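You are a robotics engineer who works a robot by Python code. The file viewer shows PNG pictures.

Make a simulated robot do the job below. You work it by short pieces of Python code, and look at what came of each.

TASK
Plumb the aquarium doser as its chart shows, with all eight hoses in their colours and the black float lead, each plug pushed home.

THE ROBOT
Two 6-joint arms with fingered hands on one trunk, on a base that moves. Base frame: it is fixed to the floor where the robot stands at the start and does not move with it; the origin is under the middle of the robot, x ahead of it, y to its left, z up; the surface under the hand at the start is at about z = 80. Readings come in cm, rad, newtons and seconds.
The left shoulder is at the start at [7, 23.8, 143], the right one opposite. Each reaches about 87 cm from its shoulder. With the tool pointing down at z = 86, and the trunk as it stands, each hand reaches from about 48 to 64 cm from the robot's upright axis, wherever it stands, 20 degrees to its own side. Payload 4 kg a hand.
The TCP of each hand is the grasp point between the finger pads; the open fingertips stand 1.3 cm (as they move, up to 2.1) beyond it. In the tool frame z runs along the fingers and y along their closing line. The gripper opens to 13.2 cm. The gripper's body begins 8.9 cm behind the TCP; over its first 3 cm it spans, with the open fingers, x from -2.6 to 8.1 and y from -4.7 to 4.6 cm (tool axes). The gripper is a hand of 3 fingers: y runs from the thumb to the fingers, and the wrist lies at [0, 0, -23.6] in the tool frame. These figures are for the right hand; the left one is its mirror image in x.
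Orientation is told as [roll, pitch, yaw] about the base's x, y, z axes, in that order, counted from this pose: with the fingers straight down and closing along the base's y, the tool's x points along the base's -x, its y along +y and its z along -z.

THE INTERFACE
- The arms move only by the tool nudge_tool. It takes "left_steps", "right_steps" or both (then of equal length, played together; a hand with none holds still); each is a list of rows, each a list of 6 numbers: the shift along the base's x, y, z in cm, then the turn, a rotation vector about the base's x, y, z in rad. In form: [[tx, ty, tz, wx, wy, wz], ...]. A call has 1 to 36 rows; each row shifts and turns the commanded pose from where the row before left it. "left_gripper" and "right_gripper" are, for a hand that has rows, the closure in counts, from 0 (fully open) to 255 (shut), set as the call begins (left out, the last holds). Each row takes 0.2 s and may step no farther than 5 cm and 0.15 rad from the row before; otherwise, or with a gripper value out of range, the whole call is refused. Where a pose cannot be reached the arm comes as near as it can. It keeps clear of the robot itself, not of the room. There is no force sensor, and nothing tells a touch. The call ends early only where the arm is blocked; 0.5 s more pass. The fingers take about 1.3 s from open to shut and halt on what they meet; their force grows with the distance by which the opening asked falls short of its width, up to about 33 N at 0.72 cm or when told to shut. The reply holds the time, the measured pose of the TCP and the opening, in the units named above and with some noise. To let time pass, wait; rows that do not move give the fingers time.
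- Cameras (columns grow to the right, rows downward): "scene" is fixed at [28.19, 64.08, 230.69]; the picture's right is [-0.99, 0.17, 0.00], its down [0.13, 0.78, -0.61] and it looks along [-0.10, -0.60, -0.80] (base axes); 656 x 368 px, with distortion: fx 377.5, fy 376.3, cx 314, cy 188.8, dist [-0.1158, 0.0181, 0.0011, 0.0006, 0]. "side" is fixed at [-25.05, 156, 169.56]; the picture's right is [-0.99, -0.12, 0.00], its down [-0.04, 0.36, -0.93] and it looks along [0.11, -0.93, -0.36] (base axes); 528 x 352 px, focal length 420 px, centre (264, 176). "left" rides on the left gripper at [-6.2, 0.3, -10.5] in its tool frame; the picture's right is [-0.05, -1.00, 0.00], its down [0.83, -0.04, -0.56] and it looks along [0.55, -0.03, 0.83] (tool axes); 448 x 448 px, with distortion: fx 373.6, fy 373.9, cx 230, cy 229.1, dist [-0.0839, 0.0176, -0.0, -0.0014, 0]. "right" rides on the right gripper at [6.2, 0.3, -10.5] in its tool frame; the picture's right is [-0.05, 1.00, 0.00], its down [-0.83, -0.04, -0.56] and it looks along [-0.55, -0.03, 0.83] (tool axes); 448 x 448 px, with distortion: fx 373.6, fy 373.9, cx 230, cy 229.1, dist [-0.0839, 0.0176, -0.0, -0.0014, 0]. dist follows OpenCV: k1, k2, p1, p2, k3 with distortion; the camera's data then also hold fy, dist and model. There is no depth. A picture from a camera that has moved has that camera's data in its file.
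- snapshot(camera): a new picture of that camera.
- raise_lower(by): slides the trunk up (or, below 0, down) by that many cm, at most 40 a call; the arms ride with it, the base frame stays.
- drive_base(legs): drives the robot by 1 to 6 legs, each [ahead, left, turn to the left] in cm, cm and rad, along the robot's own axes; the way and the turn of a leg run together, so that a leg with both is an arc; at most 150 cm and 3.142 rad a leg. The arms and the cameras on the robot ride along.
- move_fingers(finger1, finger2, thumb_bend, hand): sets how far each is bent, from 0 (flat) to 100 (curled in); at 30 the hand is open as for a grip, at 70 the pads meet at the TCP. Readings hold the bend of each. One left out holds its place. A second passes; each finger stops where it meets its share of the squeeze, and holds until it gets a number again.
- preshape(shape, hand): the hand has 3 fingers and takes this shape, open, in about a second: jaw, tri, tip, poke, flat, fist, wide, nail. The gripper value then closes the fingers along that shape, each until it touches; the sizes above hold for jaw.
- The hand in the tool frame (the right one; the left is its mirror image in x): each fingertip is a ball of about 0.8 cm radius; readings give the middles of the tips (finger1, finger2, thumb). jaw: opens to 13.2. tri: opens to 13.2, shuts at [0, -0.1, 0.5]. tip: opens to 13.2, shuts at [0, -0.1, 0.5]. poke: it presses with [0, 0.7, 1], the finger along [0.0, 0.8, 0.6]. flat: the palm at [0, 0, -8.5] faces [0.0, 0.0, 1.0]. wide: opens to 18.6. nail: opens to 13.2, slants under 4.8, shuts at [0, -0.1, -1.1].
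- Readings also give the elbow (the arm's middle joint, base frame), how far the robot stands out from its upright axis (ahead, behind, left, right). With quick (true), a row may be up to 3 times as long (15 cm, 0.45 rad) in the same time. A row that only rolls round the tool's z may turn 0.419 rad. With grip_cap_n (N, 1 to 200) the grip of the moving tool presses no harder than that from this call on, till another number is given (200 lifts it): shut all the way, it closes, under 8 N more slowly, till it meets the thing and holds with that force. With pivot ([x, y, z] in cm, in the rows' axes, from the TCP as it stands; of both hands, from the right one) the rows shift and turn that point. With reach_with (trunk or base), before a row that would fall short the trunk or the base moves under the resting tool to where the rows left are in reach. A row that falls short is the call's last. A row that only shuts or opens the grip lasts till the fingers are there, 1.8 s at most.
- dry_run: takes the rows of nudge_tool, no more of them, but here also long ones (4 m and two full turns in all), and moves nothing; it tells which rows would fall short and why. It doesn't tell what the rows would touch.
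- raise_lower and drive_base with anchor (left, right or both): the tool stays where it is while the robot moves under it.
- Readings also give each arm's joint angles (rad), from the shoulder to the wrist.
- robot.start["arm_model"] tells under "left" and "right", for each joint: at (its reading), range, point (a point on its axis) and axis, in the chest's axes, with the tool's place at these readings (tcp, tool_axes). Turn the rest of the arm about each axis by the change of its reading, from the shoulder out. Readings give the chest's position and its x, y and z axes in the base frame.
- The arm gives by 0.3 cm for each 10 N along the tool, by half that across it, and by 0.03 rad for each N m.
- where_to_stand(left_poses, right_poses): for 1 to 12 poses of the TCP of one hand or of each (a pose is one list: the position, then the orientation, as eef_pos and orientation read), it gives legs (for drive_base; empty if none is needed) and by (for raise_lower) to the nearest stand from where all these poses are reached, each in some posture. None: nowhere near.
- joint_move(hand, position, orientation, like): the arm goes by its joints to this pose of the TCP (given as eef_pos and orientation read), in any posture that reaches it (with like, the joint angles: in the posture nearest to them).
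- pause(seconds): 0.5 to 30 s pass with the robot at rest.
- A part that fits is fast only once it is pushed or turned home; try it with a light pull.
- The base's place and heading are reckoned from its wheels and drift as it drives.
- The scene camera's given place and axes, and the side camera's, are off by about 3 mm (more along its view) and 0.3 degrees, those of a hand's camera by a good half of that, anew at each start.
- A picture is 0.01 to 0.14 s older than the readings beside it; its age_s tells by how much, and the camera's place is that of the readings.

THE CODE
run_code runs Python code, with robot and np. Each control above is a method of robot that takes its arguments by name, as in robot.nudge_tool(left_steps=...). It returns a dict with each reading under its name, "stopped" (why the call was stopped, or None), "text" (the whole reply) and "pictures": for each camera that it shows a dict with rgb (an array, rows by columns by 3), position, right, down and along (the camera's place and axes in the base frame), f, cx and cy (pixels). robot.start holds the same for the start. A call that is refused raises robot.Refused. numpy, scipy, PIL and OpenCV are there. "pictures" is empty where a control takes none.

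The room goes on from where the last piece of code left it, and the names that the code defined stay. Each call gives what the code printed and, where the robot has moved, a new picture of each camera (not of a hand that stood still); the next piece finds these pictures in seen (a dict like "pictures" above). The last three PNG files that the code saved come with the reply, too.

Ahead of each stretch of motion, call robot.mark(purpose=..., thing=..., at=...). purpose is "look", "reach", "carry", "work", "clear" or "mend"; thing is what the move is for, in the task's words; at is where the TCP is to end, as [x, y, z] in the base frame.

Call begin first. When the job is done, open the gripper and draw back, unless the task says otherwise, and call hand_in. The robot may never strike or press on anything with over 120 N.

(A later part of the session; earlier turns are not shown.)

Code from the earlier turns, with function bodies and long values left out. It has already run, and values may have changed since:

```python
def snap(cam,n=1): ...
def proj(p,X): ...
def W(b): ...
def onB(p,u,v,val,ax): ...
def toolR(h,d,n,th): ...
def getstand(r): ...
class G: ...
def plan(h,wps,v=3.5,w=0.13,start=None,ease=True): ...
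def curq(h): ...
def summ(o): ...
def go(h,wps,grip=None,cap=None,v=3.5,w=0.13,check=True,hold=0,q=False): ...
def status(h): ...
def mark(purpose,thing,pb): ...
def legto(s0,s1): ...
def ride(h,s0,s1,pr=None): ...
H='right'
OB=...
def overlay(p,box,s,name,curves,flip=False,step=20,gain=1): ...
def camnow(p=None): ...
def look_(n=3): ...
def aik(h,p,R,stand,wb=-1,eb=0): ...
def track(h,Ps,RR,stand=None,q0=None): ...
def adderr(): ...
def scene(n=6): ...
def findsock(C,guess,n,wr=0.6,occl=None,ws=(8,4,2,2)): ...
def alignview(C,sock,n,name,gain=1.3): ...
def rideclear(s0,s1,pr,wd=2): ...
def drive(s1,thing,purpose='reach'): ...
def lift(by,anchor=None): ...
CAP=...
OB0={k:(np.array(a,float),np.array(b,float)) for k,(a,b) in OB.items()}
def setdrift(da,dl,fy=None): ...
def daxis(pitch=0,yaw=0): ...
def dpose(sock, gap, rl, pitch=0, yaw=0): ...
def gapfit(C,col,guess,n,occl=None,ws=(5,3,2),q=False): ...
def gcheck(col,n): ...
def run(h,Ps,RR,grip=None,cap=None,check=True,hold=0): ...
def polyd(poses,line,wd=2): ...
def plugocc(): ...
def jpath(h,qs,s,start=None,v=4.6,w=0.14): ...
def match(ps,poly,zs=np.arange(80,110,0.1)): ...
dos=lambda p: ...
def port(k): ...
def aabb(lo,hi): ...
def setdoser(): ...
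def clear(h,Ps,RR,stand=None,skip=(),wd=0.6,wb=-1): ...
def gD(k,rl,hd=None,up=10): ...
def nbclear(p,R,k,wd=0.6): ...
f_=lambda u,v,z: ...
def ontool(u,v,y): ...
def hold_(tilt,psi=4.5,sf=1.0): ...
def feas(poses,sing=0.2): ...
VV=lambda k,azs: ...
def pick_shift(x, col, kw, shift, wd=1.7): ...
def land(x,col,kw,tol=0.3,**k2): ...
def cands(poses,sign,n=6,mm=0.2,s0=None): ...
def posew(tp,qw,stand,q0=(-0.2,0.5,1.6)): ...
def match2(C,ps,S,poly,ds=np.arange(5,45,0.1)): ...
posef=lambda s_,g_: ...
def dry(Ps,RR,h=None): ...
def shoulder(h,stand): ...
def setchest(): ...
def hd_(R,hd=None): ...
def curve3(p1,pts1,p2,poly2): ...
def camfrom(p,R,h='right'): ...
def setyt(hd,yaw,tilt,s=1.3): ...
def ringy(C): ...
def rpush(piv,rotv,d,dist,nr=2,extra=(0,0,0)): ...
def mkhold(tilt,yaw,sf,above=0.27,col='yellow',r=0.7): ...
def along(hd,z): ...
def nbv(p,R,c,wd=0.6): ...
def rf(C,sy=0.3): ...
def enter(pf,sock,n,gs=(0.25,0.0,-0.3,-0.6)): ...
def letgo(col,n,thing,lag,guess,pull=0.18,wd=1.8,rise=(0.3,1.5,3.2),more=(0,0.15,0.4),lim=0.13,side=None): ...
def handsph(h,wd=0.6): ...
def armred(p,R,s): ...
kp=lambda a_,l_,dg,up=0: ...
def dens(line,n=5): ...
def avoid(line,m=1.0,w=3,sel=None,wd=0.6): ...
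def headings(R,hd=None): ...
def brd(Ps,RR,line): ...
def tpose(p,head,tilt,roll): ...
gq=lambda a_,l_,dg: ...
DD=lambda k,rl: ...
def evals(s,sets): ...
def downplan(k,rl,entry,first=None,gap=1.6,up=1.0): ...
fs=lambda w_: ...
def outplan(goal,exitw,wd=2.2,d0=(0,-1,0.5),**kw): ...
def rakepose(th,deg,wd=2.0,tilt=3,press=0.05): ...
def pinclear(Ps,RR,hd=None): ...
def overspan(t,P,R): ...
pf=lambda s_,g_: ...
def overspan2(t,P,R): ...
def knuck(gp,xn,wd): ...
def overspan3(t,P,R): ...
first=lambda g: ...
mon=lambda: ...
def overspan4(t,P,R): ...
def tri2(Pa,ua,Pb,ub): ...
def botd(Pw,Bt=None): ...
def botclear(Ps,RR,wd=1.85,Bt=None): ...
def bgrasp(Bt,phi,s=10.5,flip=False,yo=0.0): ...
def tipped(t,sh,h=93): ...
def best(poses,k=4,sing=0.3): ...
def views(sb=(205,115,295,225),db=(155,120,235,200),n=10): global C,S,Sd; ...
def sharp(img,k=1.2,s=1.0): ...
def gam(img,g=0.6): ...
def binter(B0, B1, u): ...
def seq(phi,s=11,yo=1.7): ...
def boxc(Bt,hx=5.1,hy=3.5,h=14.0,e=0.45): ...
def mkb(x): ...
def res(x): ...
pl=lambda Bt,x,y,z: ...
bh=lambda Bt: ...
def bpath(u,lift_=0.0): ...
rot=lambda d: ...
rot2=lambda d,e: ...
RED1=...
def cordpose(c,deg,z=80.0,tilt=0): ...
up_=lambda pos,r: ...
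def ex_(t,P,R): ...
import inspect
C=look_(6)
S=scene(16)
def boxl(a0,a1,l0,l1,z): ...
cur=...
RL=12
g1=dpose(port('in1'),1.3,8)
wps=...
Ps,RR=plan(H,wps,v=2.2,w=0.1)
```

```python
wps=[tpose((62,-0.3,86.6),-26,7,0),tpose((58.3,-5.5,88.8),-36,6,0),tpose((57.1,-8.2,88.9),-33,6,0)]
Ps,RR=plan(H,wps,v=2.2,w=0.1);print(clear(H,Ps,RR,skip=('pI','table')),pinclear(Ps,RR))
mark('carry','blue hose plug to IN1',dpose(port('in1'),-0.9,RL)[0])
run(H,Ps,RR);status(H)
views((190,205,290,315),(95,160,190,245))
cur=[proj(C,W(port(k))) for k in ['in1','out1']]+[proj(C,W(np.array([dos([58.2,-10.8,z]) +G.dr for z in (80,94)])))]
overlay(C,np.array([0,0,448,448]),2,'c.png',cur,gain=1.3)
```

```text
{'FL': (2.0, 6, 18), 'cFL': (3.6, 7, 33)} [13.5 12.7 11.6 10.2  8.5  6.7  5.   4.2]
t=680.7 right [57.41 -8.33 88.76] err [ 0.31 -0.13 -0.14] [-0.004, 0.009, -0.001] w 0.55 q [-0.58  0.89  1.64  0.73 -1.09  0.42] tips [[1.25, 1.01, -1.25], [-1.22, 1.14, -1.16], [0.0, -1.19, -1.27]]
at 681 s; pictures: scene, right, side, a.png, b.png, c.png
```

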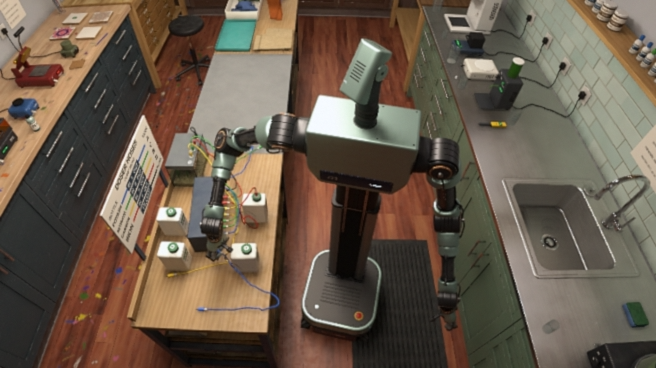

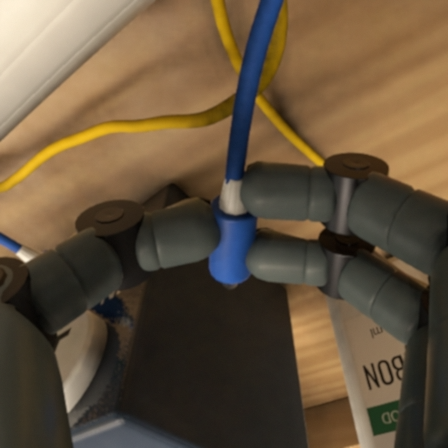

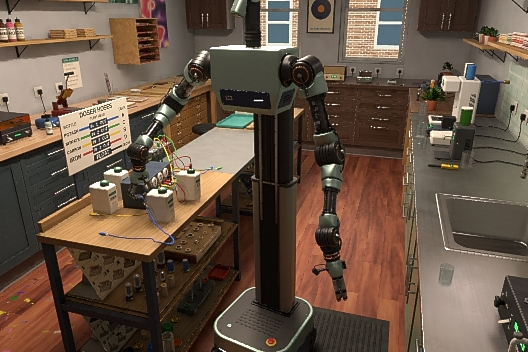

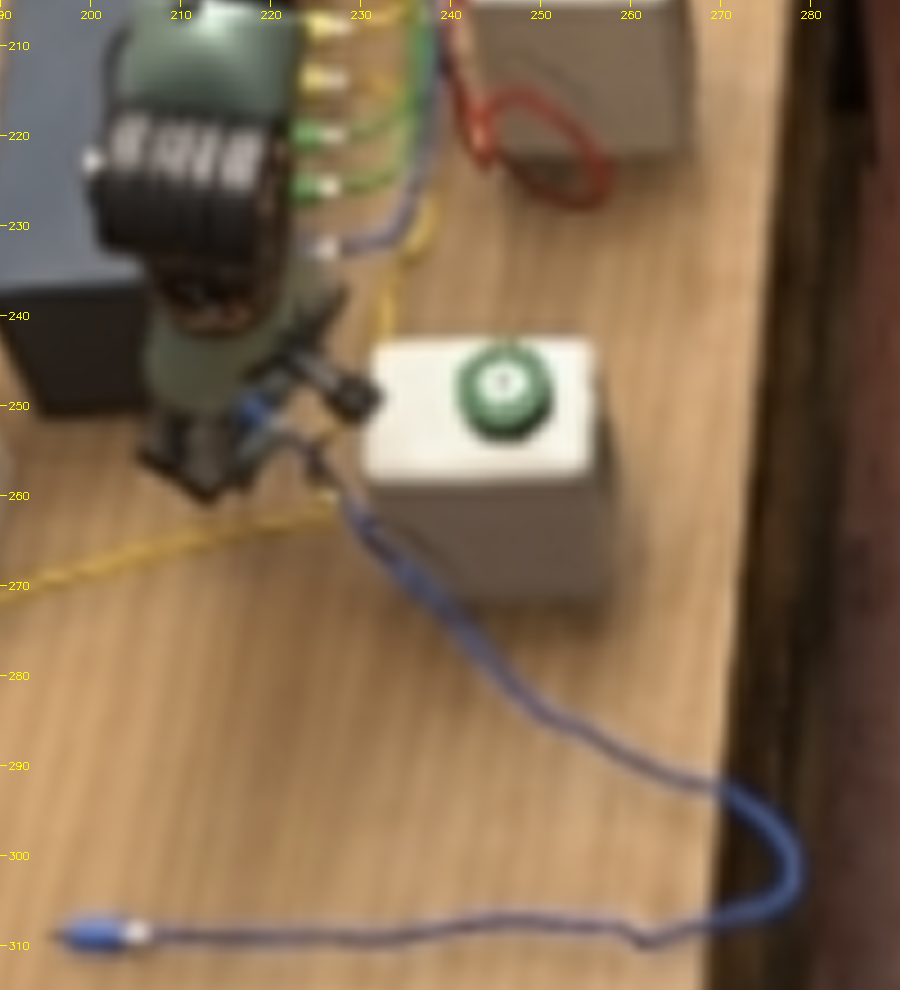

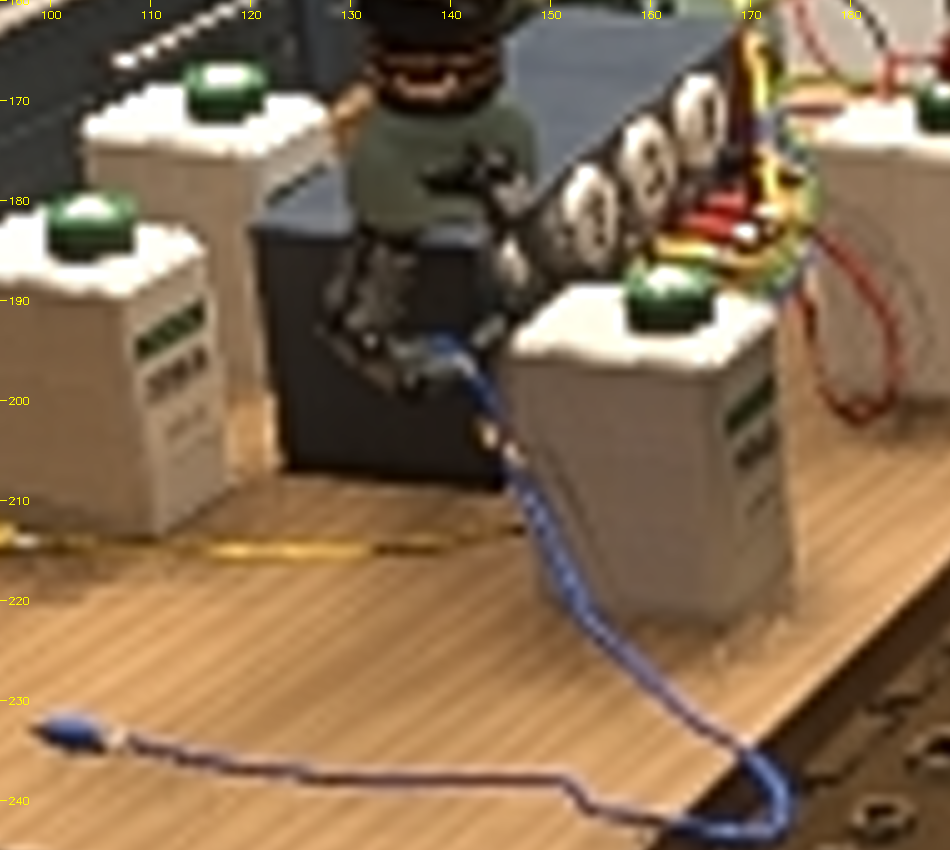

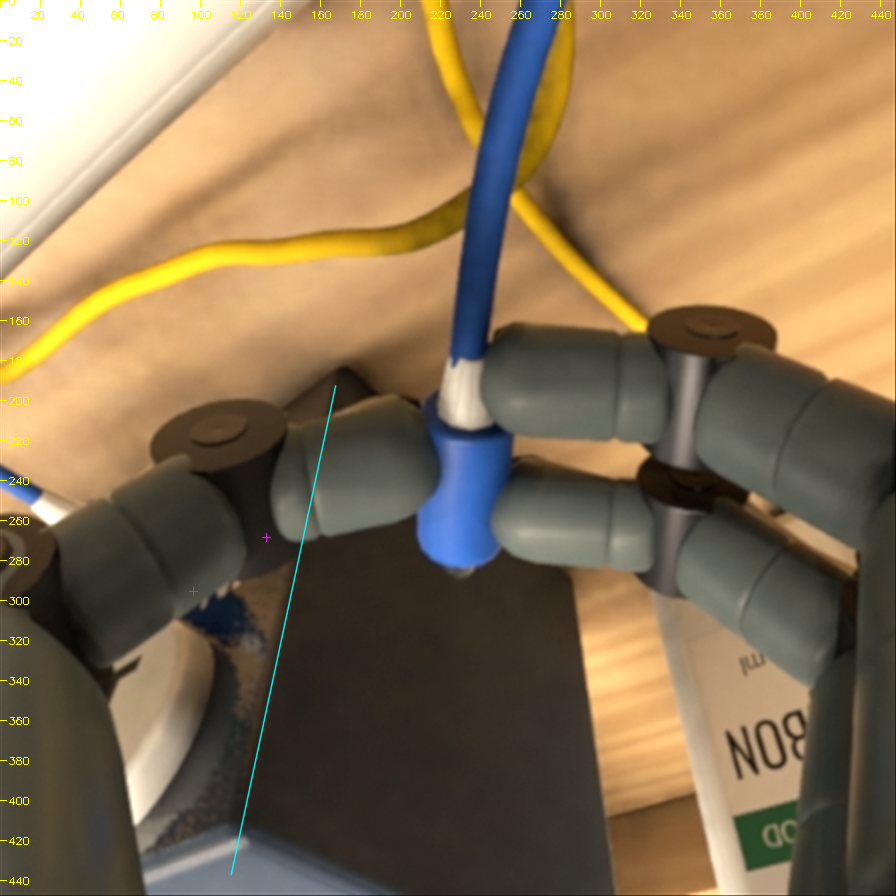

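```python
print('corner bot',onB(C,172,183,80,2),'model',dos([58.2,-10.8,80])+G.dr)
for z in (93,93.5,94): print('corner top',onB(C,121,414,z,2))
print('out1 cone rear',onB(C,17,251,85.25,2),'model',port('out1')-daxis()*3.8)
print('potash edge',[np.round(onB(C,u,v,92.8,2),2) for u,v in [(0,139),(80,66),(155,0)]],OB['FL'])
print('left face bottom',onB(C,172,183,80,2),onB(C,284,285,80,2))
print('yellow',[np.round(onB(C,u,v,81,2),1) for u,v in [(0,187),(110,127),(200,122),(275,60),(215,0),(260,100),(322,163)]])
```

```text
corner bot [ 58.92 -13.79  80.  ] model [ 59.27 -14.46  80.  ]
corner top [ 59.64 -14.87  93.  ]
corner top [ 58.89 -13.92  93.5 ]
corner top [ 58.15 -12.97  94.  ]
out1 cone rear [ 55.11 -20.08  85.25] model [ 56.02 -19.63  85.25]
potash edge [array([51.11, -8.96, 92.8 ]), array([51.16, -6.85, 92.8 ]), array([51.18, -5.31, 92.8 ])] (array([41.5 , -9.95, 80.  ]), array([51.4, -2.9, 93.6]))
left face bottom [ 58.92 -13.79  80.  ] [ 70.6  -13.01  80.  ]
yellow [array([ 52.8, -21.5,  81. ]), array([ 54.1, -13.6,  81. ]), array([56.6, -9.7, 81. ]), array([56.3, -5.1, 81. ]), array([52.7, -5.8, 81. ]), array([57.4, -6.7, 81. ]), array([62.3, -5.8, 81. ])]
at 681 s; pictures: none, as the robot has not moved
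```

```python
OB0['FL']=(np.array([40.2,-6.9,80]),np.array([50.15,0.1,93.5]));setdrift(1.05,-3.45,0.067)
def flclear(Ps,RR,wd=0.6):
    L=handsph(H,wd);lo,hi=OB['FL'];o=[]
    for p,R in zip(Ps,RR):
        Cc=p+G.off+L[:,:3]@R.T;o.append((np.linalg.norm(np.maximum(np.maximum(lo+0.6-Cc,Cc-hi+0.6),0),axis=1)-0.6-L[:,3]).min())
    return np.round(o,1)
for rl in (4,8,12):
  for gap in (0.9,0.5,0,-0.9):
    g=dpose(port('in1'),gap,rl);print(rl,gap,np.round(g[0],1),flclear([g[0]],[g[1]]),nbclear(g[0],g[1],'out1'),nbclear(g[0],g[1],'out1',1.8))
g1=dpose(port('in1'),0.8,7)
wps=[tpose((55.5,-12,88.6),-29,6,0),tpose((55.0,-15.4,87.2),-14,6,2),(g1[0]+[0,0,0.3],g1[1])]
Ps,RR=plan(H,wps,v=1.6,w=0.09)
print(summ(track(H,Ps,RR)))
for p,R in zip(Ps,RR): print(np.round(p,1),clear(H,[p],[R],skip=('pI','table','FL')),nbclear(p,R,'out1'))
print(pinclear(Ps,RR),flclear(Ps,RR));print(brd(Ps,RR,RED1+G.dr))
```

```text
4 0.9 [ 55.  -16.9  84.5] [1.2] 0.48 0.47
4 0.5 [ 55.4 -16.9  84.5] [1.5] 0.18 0.14
4 0 [ 55.9 -16.8  84.5] [1.8] -0.14 -0.23
4 -0.9 [ 56.8 -16.8  84.5] [2.6] -0.36 -0.51
8 0.9 [ 55.  -17.   84.5] [1.1] 0.62 0.59
8 0.5 [ 55.4 -16.9  84.5] [1.3] 0.34 0.27
8 0 [ 55.9 -16.9  84.5] [1.7] 0.05 -0.06
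8 -0.9 [ 56.8 -16.8  84.5] [2.4] -0.14 -0.3
12 0.9 [ 55.  -17.   84.5] [0.9] 0.77 0.71
12 0.5 [ 55.4 -17.   84.5] [1.2] 0.51 0.42
12 0 [ 55.9 -16.9  84.5] [1.6] 0.25 0.12
12 -0.9 [ 56.8 -16.9  84.5] [2.4] 0.08 -0.09
rows 12 minmargin 0.34@5 maxstep 0.09 endq [-0.76  0.81  1.62  0.56 -0.93 -0.27] elbowz 131
[56.7 -9.  88.9] {'cFL': (3.6, 0, 33)} 8.36
[ 56.  -10.4  88.8] {'cFL': (3.0, 0, 33), 'heads': (3.58, 0, 16), 'doser': (3.97, 0, 16)} 7.36
[ 55.6 -11.7  88.6] {'cFL': (2.5, 0, 33), 'heads': (3.4, 0, 16), 'doser': (3.19, 0, 1)} 6.48
[ 55.3 -12.9  88.4] {'cFL': (2.2, 0, 33), 'heads': (2.88, 0, 1), 'doser': (2.38, 0, 1)} 5.54
[ 55.1 -14.1  88. ] {'cFL': (2.1, 0, 35), 'heads': (2.1, 0, 1), 'doser': (1.81, 0, 1)} 4.56
[ 55.  -15.1  87.4] {'cFL': (2.3, 0, 38), 'heads': (1.72, 0, 1), 'doser': (1.63, 0, 1)} 3.72
[ 55.  -15.7  87. ] {'cFL': (2.9, 0, 38), 'heads': (1.7, 0, 1), 'doser': (1.65, 0, 1)} 3.09
[ 55.  -16.1  86.5] {'cFL': (3.6, 0, 41), 'heads': (1.81, 0, 1), 'doser': (1.73, 0, 1)} 2.53
[ 55.  -16.5  86. ] {'heads': (2.02, 0, 1), 'doser': (1.84, 0, 1)} 2.0
[ 55.  -16.8  85.5] {'heads': (2.32, 0, 1), 'doser': (1.93, 0, 1)} 1.48
[ 55.1 -16.9  85. ] {'heads': (2.34, 0, 18), 'doser': (2.01, 0, 1)} 0.96
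[ 55.1 -16.9  84.8] {'heads': (2.17, 0, 18), 'doser': (2.04, 0, 1)} 0.72
[3.9 2.6 1.5 0.8 0.8 0.7 0.8 0.8 0.8 0.8 0.7 0.7] [2.8 3.4 3.  2.9 2.9 2.4 2.1 1.8 1.6 1.4 1.2 1.2]
[15.  13.4 11.9 10.5  9.   7.8  6.9  6.   5.2  4.5  3.9  3.7]
at 681 s; pictures: none, as the robot has not moved
```

```python
RL=14
g1=dpose(port('in1'),1.0,10)
wps=[tpose((55.2,-12,88.6),-29,6,0),tpose((54.7,-15.4,87.2),-14,6,3),(g1[0]+[0,0,0.2],g1[1])]
Ps,RR=plan(H,wps,v=1.6,w=0.09);print(pinclear(Ps,RR),flclear(Ps,RR))
run(H,Ps,RR);status(H);adderr()
views((190,205,290,315),(95,160,190,245));C=look_(8);rf(C)
nD=-daxis()
s,E=findsock(C,port('in1'),nD,wr=0.6,occl=plugocc());alignview(C,s,nD,'c.png')
```

```text
[3.9 2.7 1.7 1.1 1.  0.8 0.9 1.1 1.1 1.  0.9 0.9] [2.8 3.3 2.7 2.7 2.6 2.1 1.8 1.5 1.3 1.1 1.  0.9]
t=683.5 right [ 55.03 -17.2   84.67] err [ 0.16 -0.21 -0.02] [-0.004, 0.003, -0.002] w 0.54 q [-0.72  0.79  1.61  0.55 -1.01 -0.28] tips [[1.25, 1.01, -1.25], [-1.22, 1.14, -1.16], [-0.06, -1.19, -1.18]]
refit2 [-0.02 -0.01  0.   -0.18] dpitch 0.3 res 0.00 sh [-2.07 -0.23 -0.5 ]
tips s [3.49 1.04 1.98] above [0.35 0.55 0.43] yaw 5.2 tilt 6.8
ring [ 58.91 -16.05  85.13   0.99] by radius [ 58.73 -16.05  85.27] res 0.09 n 38
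gap 0.91 miss [ 0.04 -0.62  0.25]
at 684 s; pictures: scene, right, side, a.png, b.png, c.png
```

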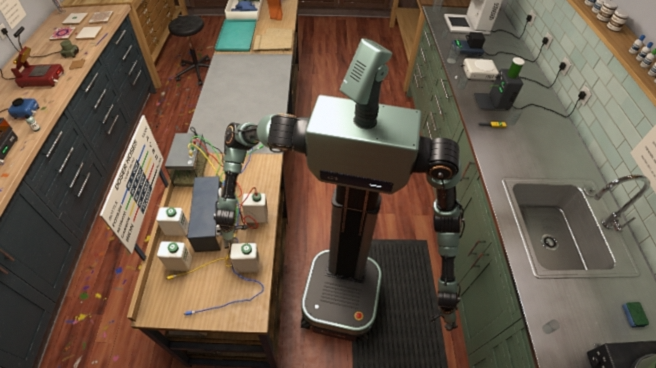

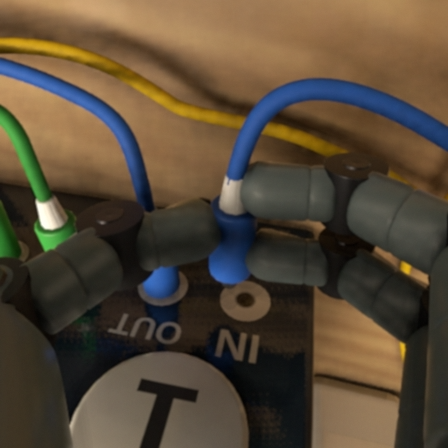

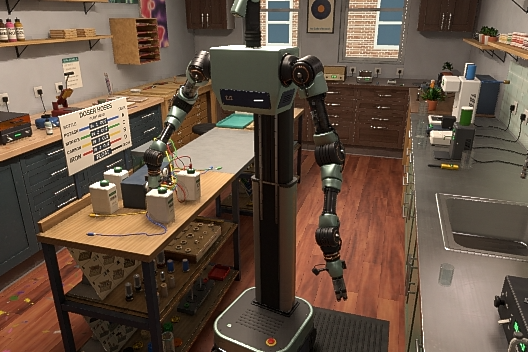

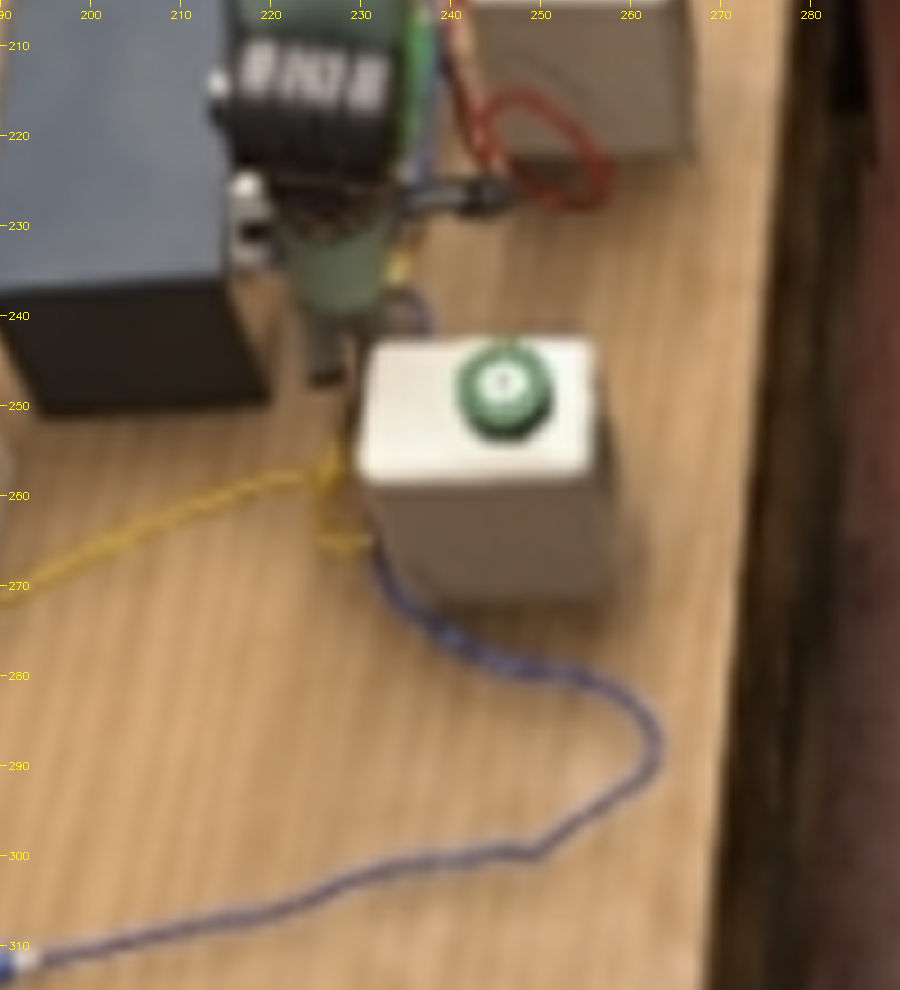

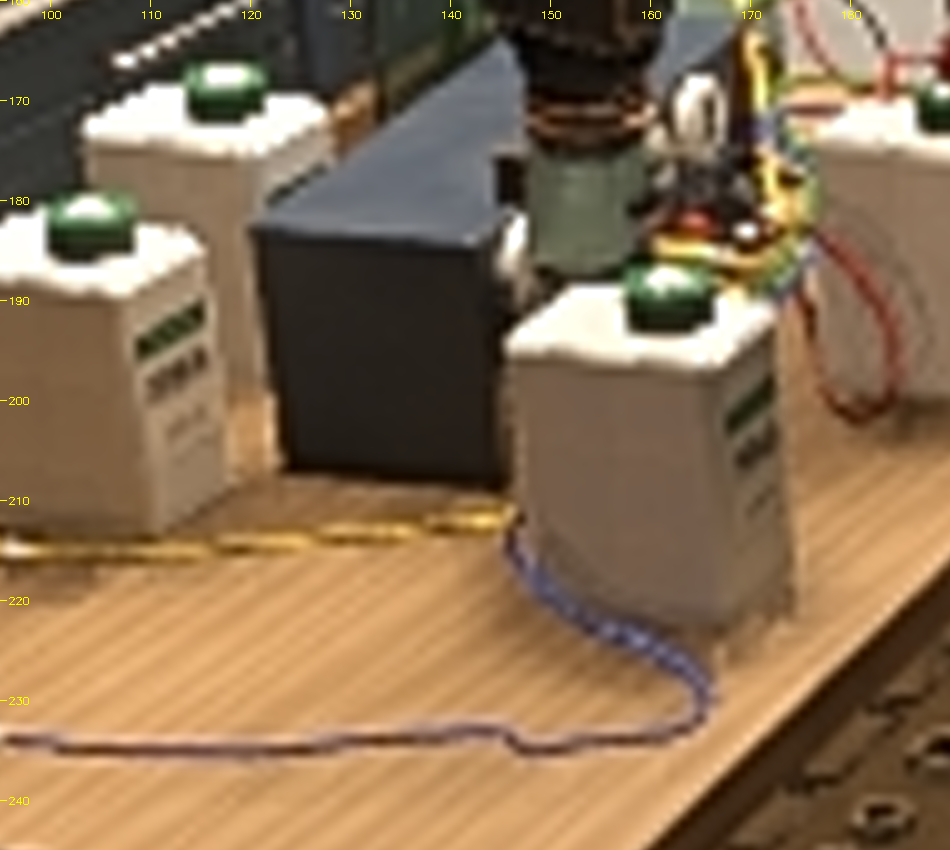

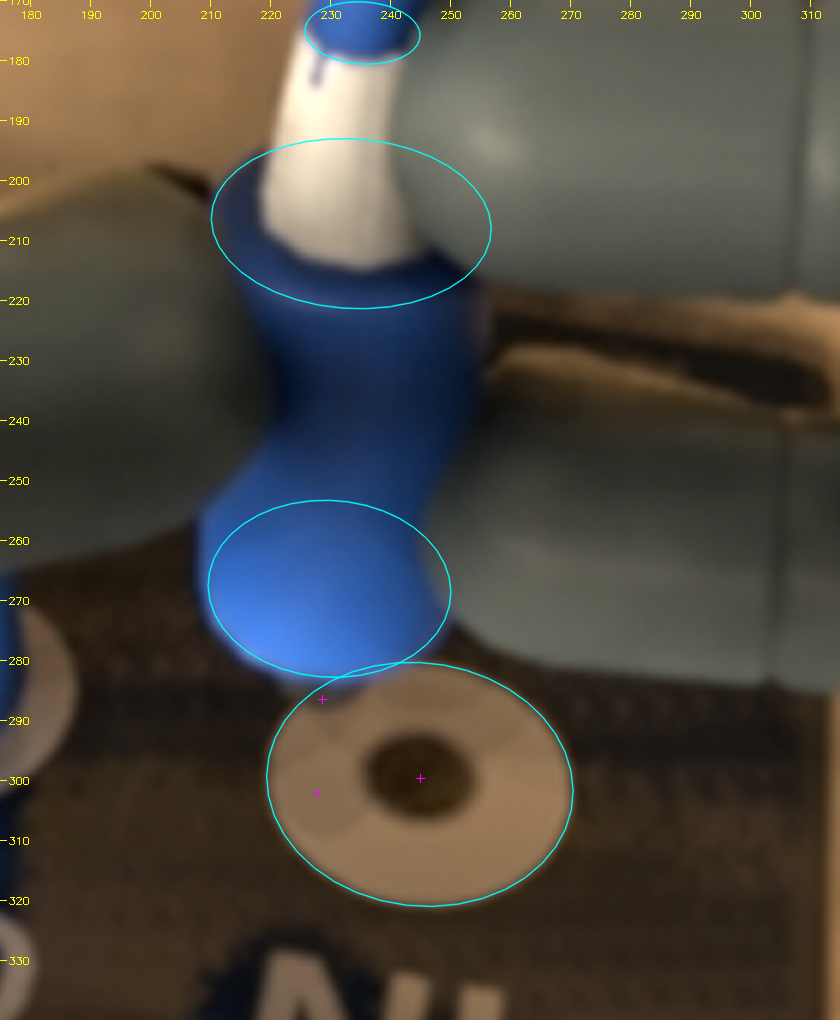

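```python
print('out1 ring',onB(C,163,285,s[2],2),'in1',onB(C,245,300.5,s[2],2),'bottom edge',onB(C,0,185,80,2),onB(C,80,196,80,2))
sock=s.copy();RL=12
pf=lambda s_,g_: dpose(s_,g_,RL)
g=pf(sock,0.45);print(flclear([g[0]],[g[1]]));m0=mon();print(m0)
go(H,[g],v=0.6,w=0.05);adderr()
C=look_(8);rf(C);s,E=findsock(C,sock,nD,wr=0.7,occl=plugocc());alignview(C,s,nD,'c.png')
```

```text
out1 ring [ 58.93 -19.29  85.22] in1 [ 58.85 -16.04  85.22] bottom edge [ 60.01 -30.2   80.  ] [ 59.71 -25.44  80.  ]
[0.9]
[189.46, 187.58, 193.64]
t=684.3 right [ 55.44 -16.43  84.39] err [ 0.15 -0.07 -0.08] [-0.009, 0.006, 0.003] w 0.54 q [-0.65  0.76  1.58  0.54 -1.09 -0.33] tips [[1.25, 1.01, -1.25], [-1.22, 1.14, -1.16], [-0.06, -1.19, -1.18]]
refit2 [-0.02  0.01  0.    0.05] dpitch -0.2 res -0.00 sh [-2.07 -0.22 -0.5 ]
tips s [3.48 1.04 1.98] above [0.34 0.56 0.43] yaw 5.2 tilt 7.0
ring [ 58.8  -16.21  85.23   0.99] by radius [ 58.72 -16.2   85.29] res 0.18 n 37
gap 0.37 miss [-0.01  0.14 -0.09]
at 684 s; pictures: scene, right, side, c.png
```

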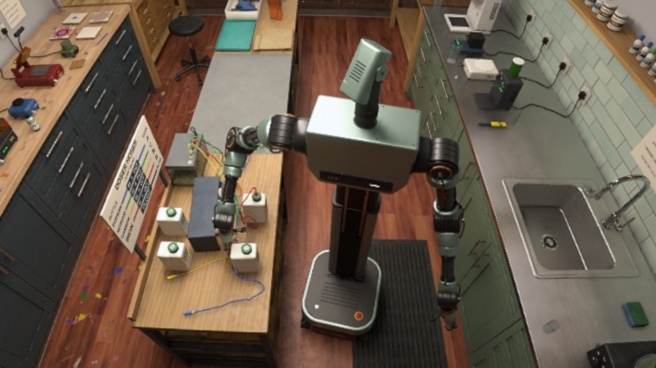

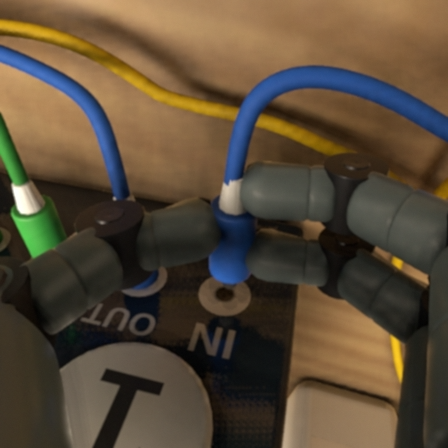

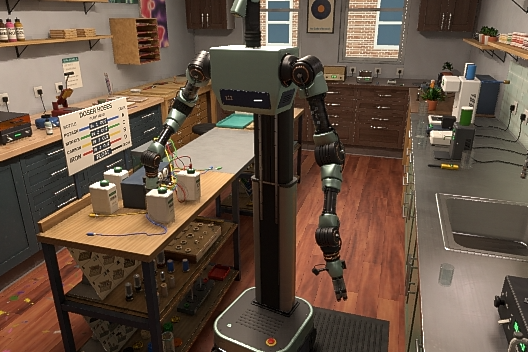

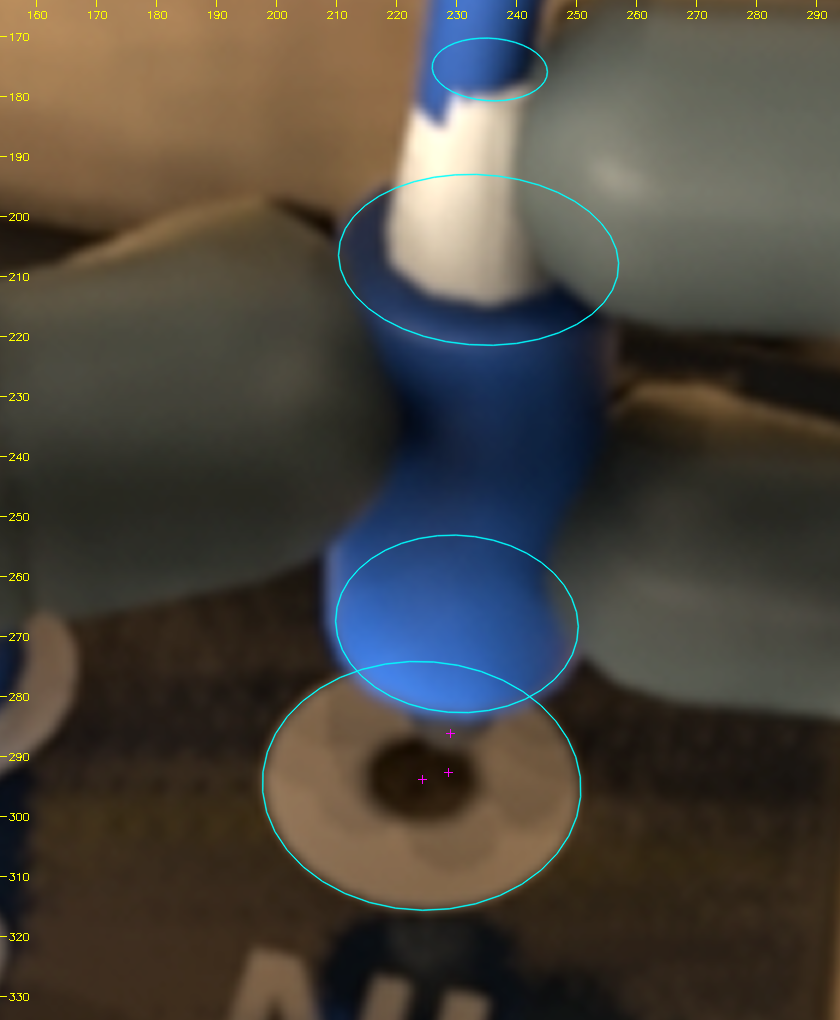

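```python
sock=s.copy()
mark('work','blue hose plug into IN1',pf(sock,-1.0)[0])
g=pf(sock,0.3);run(H,np.array([g[0]]),np.array([g[1]]));status(H)
C=look_(8);rf(C);s,E=findsock(C,sock,nD,wr=0.7,occl=plugocc());alignview(C,s,nD,'c.png')
```

```text
t=684.9 right [ 55.56 -16.6   84.58] err [ 0.19 -0.09  0.04] [-0.009, 0.009, 0.003] w 0.54 q [-0.66  0.77  1.58  0.55 -1.08 -0.33] tips [[1.25, 1.01, -1.25], [-1.22, 1.14, -1.16], [-0.06, -1.19, -1.18]]
refit2 [-0.01 -0.01  0.   -0.02] dpitch 0.2 res 0.02 sh [-2.07 -0.23 -0.5 ]
tips s [3.49 1.04 1.98] above [0.35 0.55 0.43] yaw 5.2 tilt 6.8
ring [ 58.74 -16.19  85.19   0.98] by radius [ 58.73 -16.19  85.21] res 0.13 n 35
gap 0.28 miss [ 0.   -0.01  0.08]
at 685 s; pictures: scene, side, c.png
```

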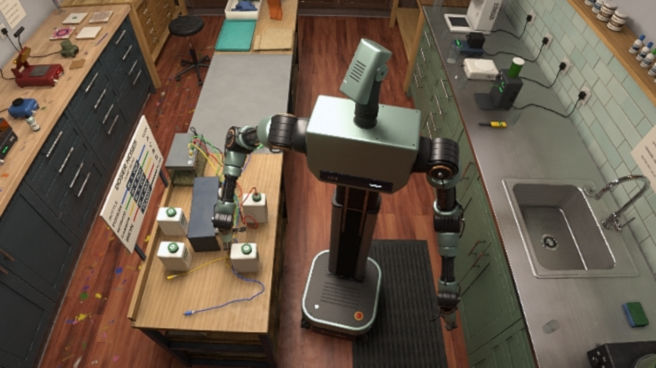

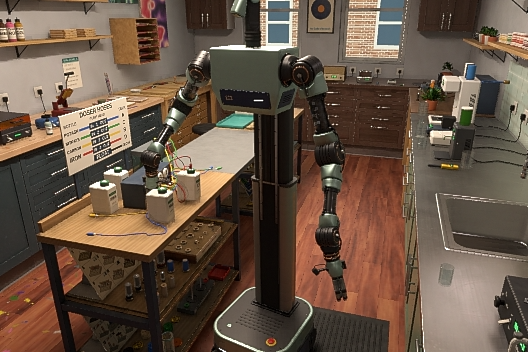

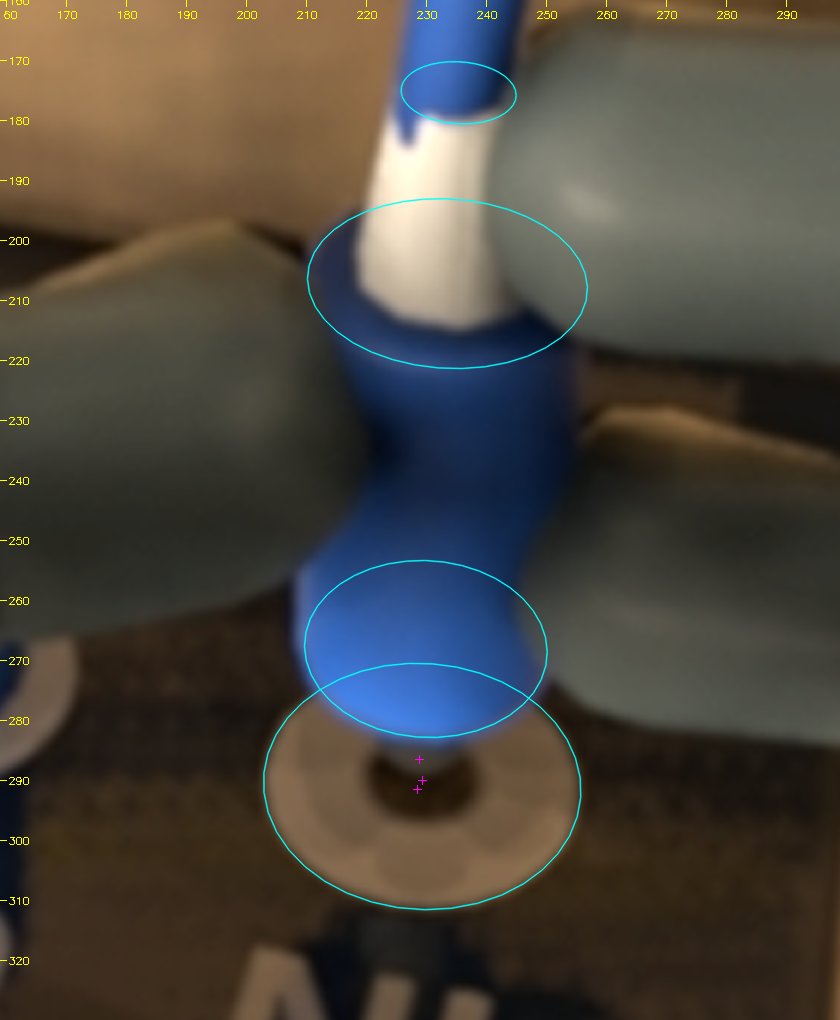

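```python
sock=(sock+s)/2
C,s,gap,miss=enter(pf,sock,nD,gs=(0.0,-0.3,-0.6));print(mon())
```

```text
t=685.9 right [ 56.31 -16.65  84.52] err [ 0.05 -0.22  0.01] [-0.008, 0.005, 0.004] w 0.56 q [-0.65  0.78  1.56  0.56 -1.07 -0.35] tips [[1.25, 1.01, -1.25], [-1.22, 1.14, -1.16], [-0.06, -1.19, -1.18]]
refit2 [-0.01  0.01  0.    0.13] dpitch 0.3 res 0.00 sh [-2.07 -0.22 -0.51]
tips s [3.48 1.03 1.98] above [0.36 0.55 0.43] yaw 5.1 tilt 6.5
ring [ 58.74 -16.13  85.31   0.96] by radius [ 58.91 -16.14  85.15] res 0.13 n 27
gap -0.45 miss [ 0.   -0.03  0.07]
slip [ 0.    0.01 -0.01] lag 0.14
[189.46, 187.6, 193.61]
at 686 s; pictures: scene, right, side, b.png
```

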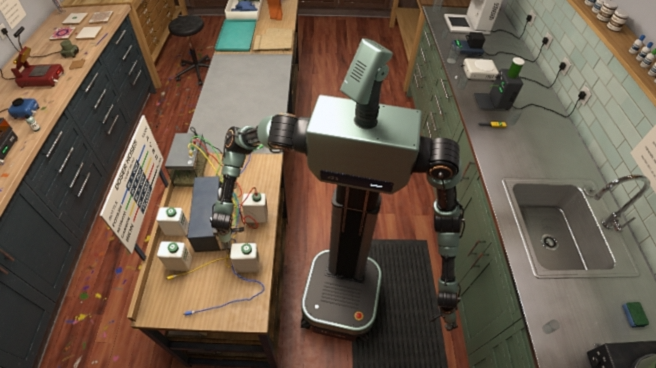

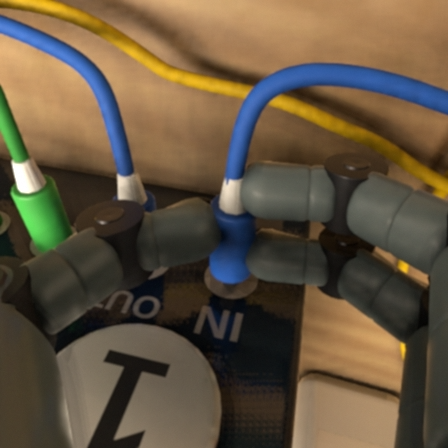

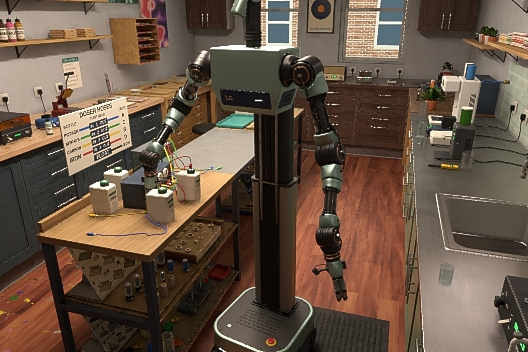

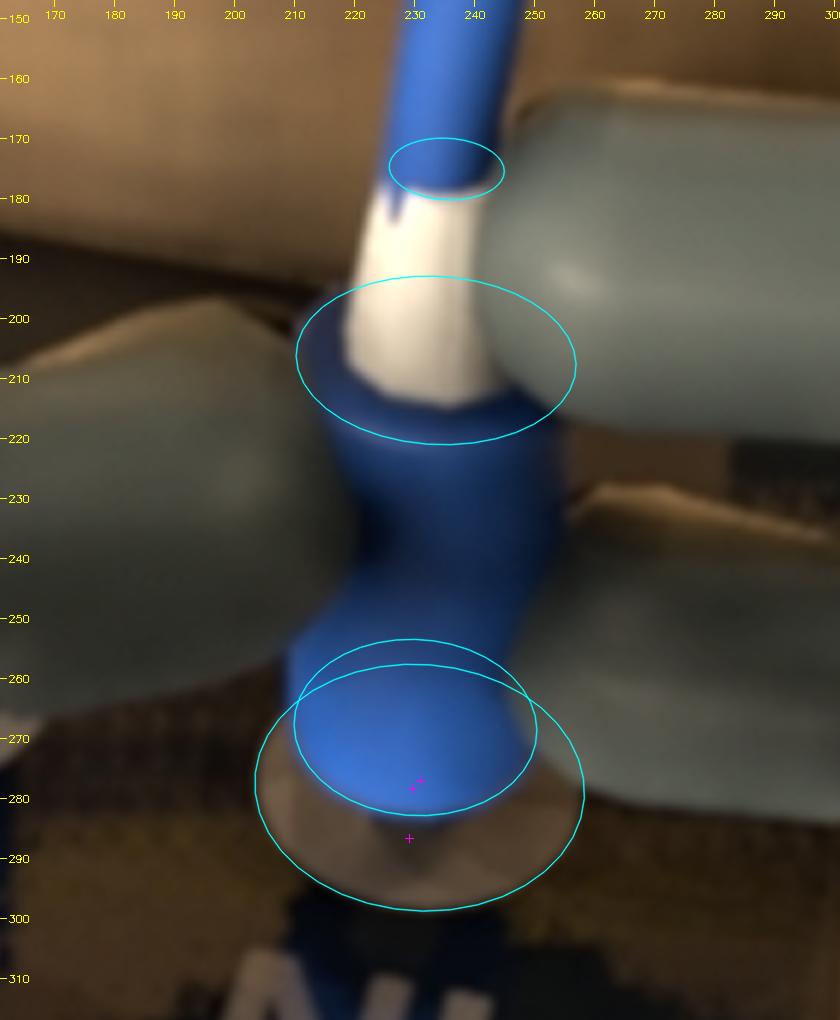

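```python
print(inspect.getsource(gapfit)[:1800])
rpush(sock,[0,-0.015,0],daxis(),0.8,nr=3)
C,x,y=gcheck('blue',nD);print(mon())
```

```text
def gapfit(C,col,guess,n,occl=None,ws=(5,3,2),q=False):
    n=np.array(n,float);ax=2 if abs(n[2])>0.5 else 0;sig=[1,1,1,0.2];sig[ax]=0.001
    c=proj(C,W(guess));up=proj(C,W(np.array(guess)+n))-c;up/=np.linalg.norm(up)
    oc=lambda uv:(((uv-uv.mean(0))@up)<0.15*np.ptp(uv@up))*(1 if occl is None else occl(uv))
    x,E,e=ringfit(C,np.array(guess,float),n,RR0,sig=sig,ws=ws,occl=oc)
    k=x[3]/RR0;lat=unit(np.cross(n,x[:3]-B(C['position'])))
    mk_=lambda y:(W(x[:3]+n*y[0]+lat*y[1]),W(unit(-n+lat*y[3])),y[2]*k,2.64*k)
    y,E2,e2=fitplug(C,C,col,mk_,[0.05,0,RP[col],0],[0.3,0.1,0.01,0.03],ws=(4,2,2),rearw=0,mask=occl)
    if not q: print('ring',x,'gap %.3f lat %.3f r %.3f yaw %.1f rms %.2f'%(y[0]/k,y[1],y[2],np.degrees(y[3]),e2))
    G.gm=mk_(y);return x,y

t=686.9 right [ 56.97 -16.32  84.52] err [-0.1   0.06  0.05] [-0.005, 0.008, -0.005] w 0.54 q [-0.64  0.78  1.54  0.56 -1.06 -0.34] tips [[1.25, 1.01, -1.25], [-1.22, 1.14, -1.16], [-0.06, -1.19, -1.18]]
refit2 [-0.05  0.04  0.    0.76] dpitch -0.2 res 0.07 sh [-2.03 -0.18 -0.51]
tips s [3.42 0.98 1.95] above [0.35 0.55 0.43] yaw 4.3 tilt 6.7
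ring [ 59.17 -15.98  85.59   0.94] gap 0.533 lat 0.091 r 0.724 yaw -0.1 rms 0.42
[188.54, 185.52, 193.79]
at 687 s; pictures: scene, right, side, a.png
```

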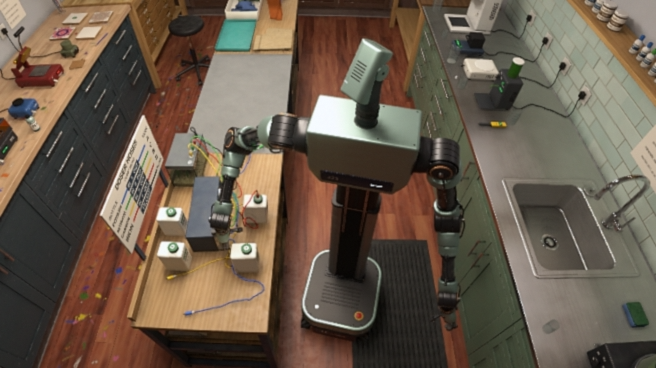

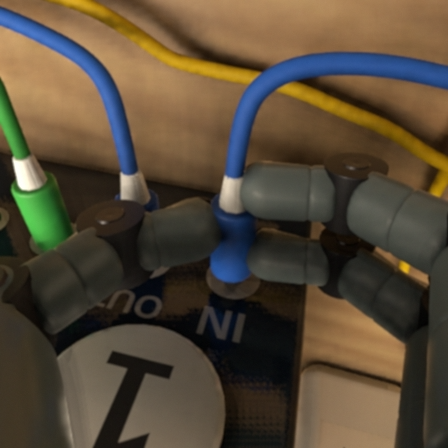

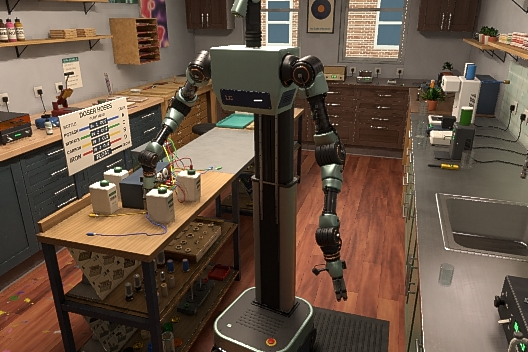

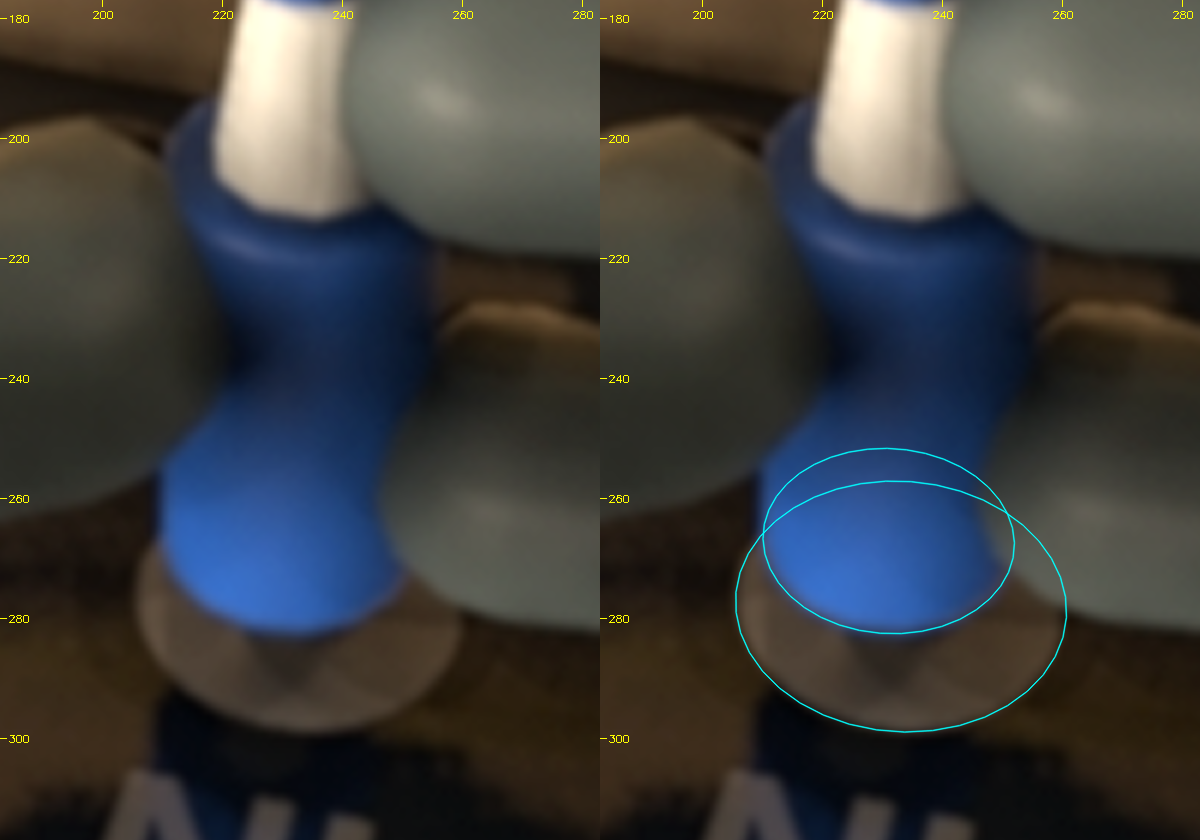

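```python
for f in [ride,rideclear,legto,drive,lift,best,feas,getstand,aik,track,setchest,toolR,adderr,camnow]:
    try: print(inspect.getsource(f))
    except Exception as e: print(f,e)
print(G.cmd['left'],curq('left'),G.r['left_fingertips'],G.r['left_gripper_width'],getstand(G.r))
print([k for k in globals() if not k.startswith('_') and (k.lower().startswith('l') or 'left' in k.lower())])
print([k for k in vars(G) if not k.startswith('_')])
```

```text
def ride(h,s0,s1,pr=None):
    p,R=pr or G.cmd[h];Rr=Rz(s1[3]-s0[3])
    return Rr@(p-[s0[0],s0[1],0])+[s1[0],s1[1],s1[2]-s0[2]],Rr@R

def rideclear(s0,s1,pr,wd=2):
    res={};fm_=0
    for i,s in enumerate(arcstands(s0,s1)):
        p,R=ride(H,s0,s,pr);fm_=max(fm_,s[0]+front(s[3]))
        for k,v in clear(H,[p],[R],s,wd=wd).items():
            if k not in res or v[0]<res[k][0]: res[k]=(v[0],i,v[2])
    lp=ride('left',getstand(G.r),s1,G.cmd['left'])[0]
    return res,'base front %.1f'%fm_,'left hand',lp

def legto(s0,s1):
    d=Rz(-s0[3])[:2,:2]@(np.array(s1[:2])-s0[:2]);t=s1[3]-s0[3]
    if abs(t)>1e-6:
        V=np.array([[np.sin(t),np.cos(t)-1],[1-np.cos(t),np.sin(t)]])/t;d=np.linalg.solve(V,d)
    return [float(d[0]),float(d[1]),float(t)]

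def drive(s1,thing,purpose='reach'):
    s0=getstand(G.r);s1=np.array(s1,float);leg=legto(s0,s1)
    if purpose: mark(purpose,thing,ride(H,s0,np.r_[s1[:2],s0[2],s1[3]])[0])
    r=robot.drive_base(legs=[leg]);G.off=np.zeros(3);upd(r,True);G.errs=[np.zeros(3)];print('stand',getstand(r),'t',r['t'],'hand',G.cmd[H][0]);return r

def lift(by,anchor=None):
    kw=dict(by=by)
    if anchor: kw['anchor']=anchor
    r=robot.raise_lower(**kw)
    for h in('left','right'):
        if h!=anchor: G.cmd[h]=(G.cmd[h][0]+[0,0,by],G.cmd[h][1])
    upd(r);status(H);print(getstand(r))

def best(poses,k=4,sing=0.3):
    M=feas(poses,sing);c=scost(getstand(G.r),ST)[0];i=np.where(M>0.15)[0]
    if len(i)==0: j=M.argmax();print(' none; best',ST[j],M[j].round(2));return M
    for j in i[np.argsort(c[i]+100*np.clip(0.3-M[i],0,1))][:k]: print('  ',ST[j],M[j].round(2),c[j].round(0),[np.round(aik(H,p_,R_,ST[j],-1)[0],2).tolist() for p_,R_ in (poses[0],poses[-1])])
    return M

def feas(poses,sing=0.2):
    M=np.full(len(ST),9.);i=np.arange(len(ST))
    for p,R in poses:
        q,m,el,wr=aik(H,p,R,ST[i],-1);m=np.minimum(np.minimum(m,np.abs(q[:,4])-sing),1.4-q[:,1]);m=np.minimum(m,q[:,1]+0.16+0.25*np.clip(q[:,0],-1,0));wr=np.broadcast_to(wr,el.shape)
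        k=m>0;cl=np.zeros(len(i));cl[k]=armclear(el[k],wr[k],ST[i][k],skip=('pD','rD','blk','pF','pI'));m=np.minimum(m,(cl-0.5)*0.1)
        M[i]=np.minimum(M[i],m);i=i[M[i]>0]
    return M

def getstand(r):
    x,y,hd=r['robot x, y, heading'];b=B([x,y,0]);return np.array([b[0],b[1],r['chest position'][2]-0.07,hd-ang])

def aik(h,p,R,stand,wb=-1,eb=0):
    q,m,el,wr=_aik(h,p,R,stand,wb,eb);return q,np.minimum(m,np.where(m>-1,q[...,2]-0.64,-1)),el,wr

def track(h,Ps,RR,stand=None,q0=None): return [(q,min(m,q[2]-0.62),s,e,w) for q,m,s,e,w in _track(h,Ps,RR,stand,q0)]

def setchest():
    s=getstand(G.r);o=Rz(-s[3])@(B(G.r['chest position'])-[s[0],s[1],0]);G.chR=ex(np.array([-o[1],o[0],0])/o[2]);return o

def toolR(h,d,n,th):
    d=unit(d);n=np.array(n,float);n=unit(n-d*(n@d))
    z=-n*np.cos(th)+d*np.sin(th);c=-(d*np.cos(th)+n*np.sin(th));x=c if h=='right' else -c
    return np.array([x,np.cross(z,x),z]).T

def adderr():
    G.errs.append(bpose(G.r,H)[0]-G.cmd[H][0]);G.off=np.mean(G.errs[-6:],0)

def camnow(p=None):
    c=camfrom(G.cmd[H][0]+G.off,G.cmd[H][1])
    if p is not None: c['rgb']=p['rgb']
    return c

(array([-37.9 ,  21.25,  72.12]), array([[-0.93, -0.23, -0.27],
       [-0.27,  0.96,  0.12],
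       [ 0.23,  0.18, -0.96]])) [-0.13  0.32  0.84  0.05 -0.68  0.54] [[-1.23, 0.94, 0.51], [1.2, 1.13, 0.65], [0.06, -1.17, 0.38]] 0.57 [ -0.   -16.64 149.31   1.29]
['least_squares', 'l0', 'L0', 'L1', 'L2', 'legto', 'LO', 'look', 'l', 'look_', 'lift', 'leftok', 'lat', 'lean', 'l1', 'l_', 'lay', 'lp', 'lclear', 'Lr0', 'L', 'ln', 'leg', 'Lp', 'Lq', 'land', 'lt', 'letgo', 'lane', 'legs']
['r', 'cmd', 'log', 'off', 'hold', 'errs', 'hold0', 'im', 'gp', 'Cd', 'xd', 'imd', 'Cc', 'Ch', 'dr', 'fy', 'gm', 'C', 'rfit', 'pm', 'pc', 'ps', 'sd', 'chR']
at 687 s; pictures: none, as the robot has not moved
```

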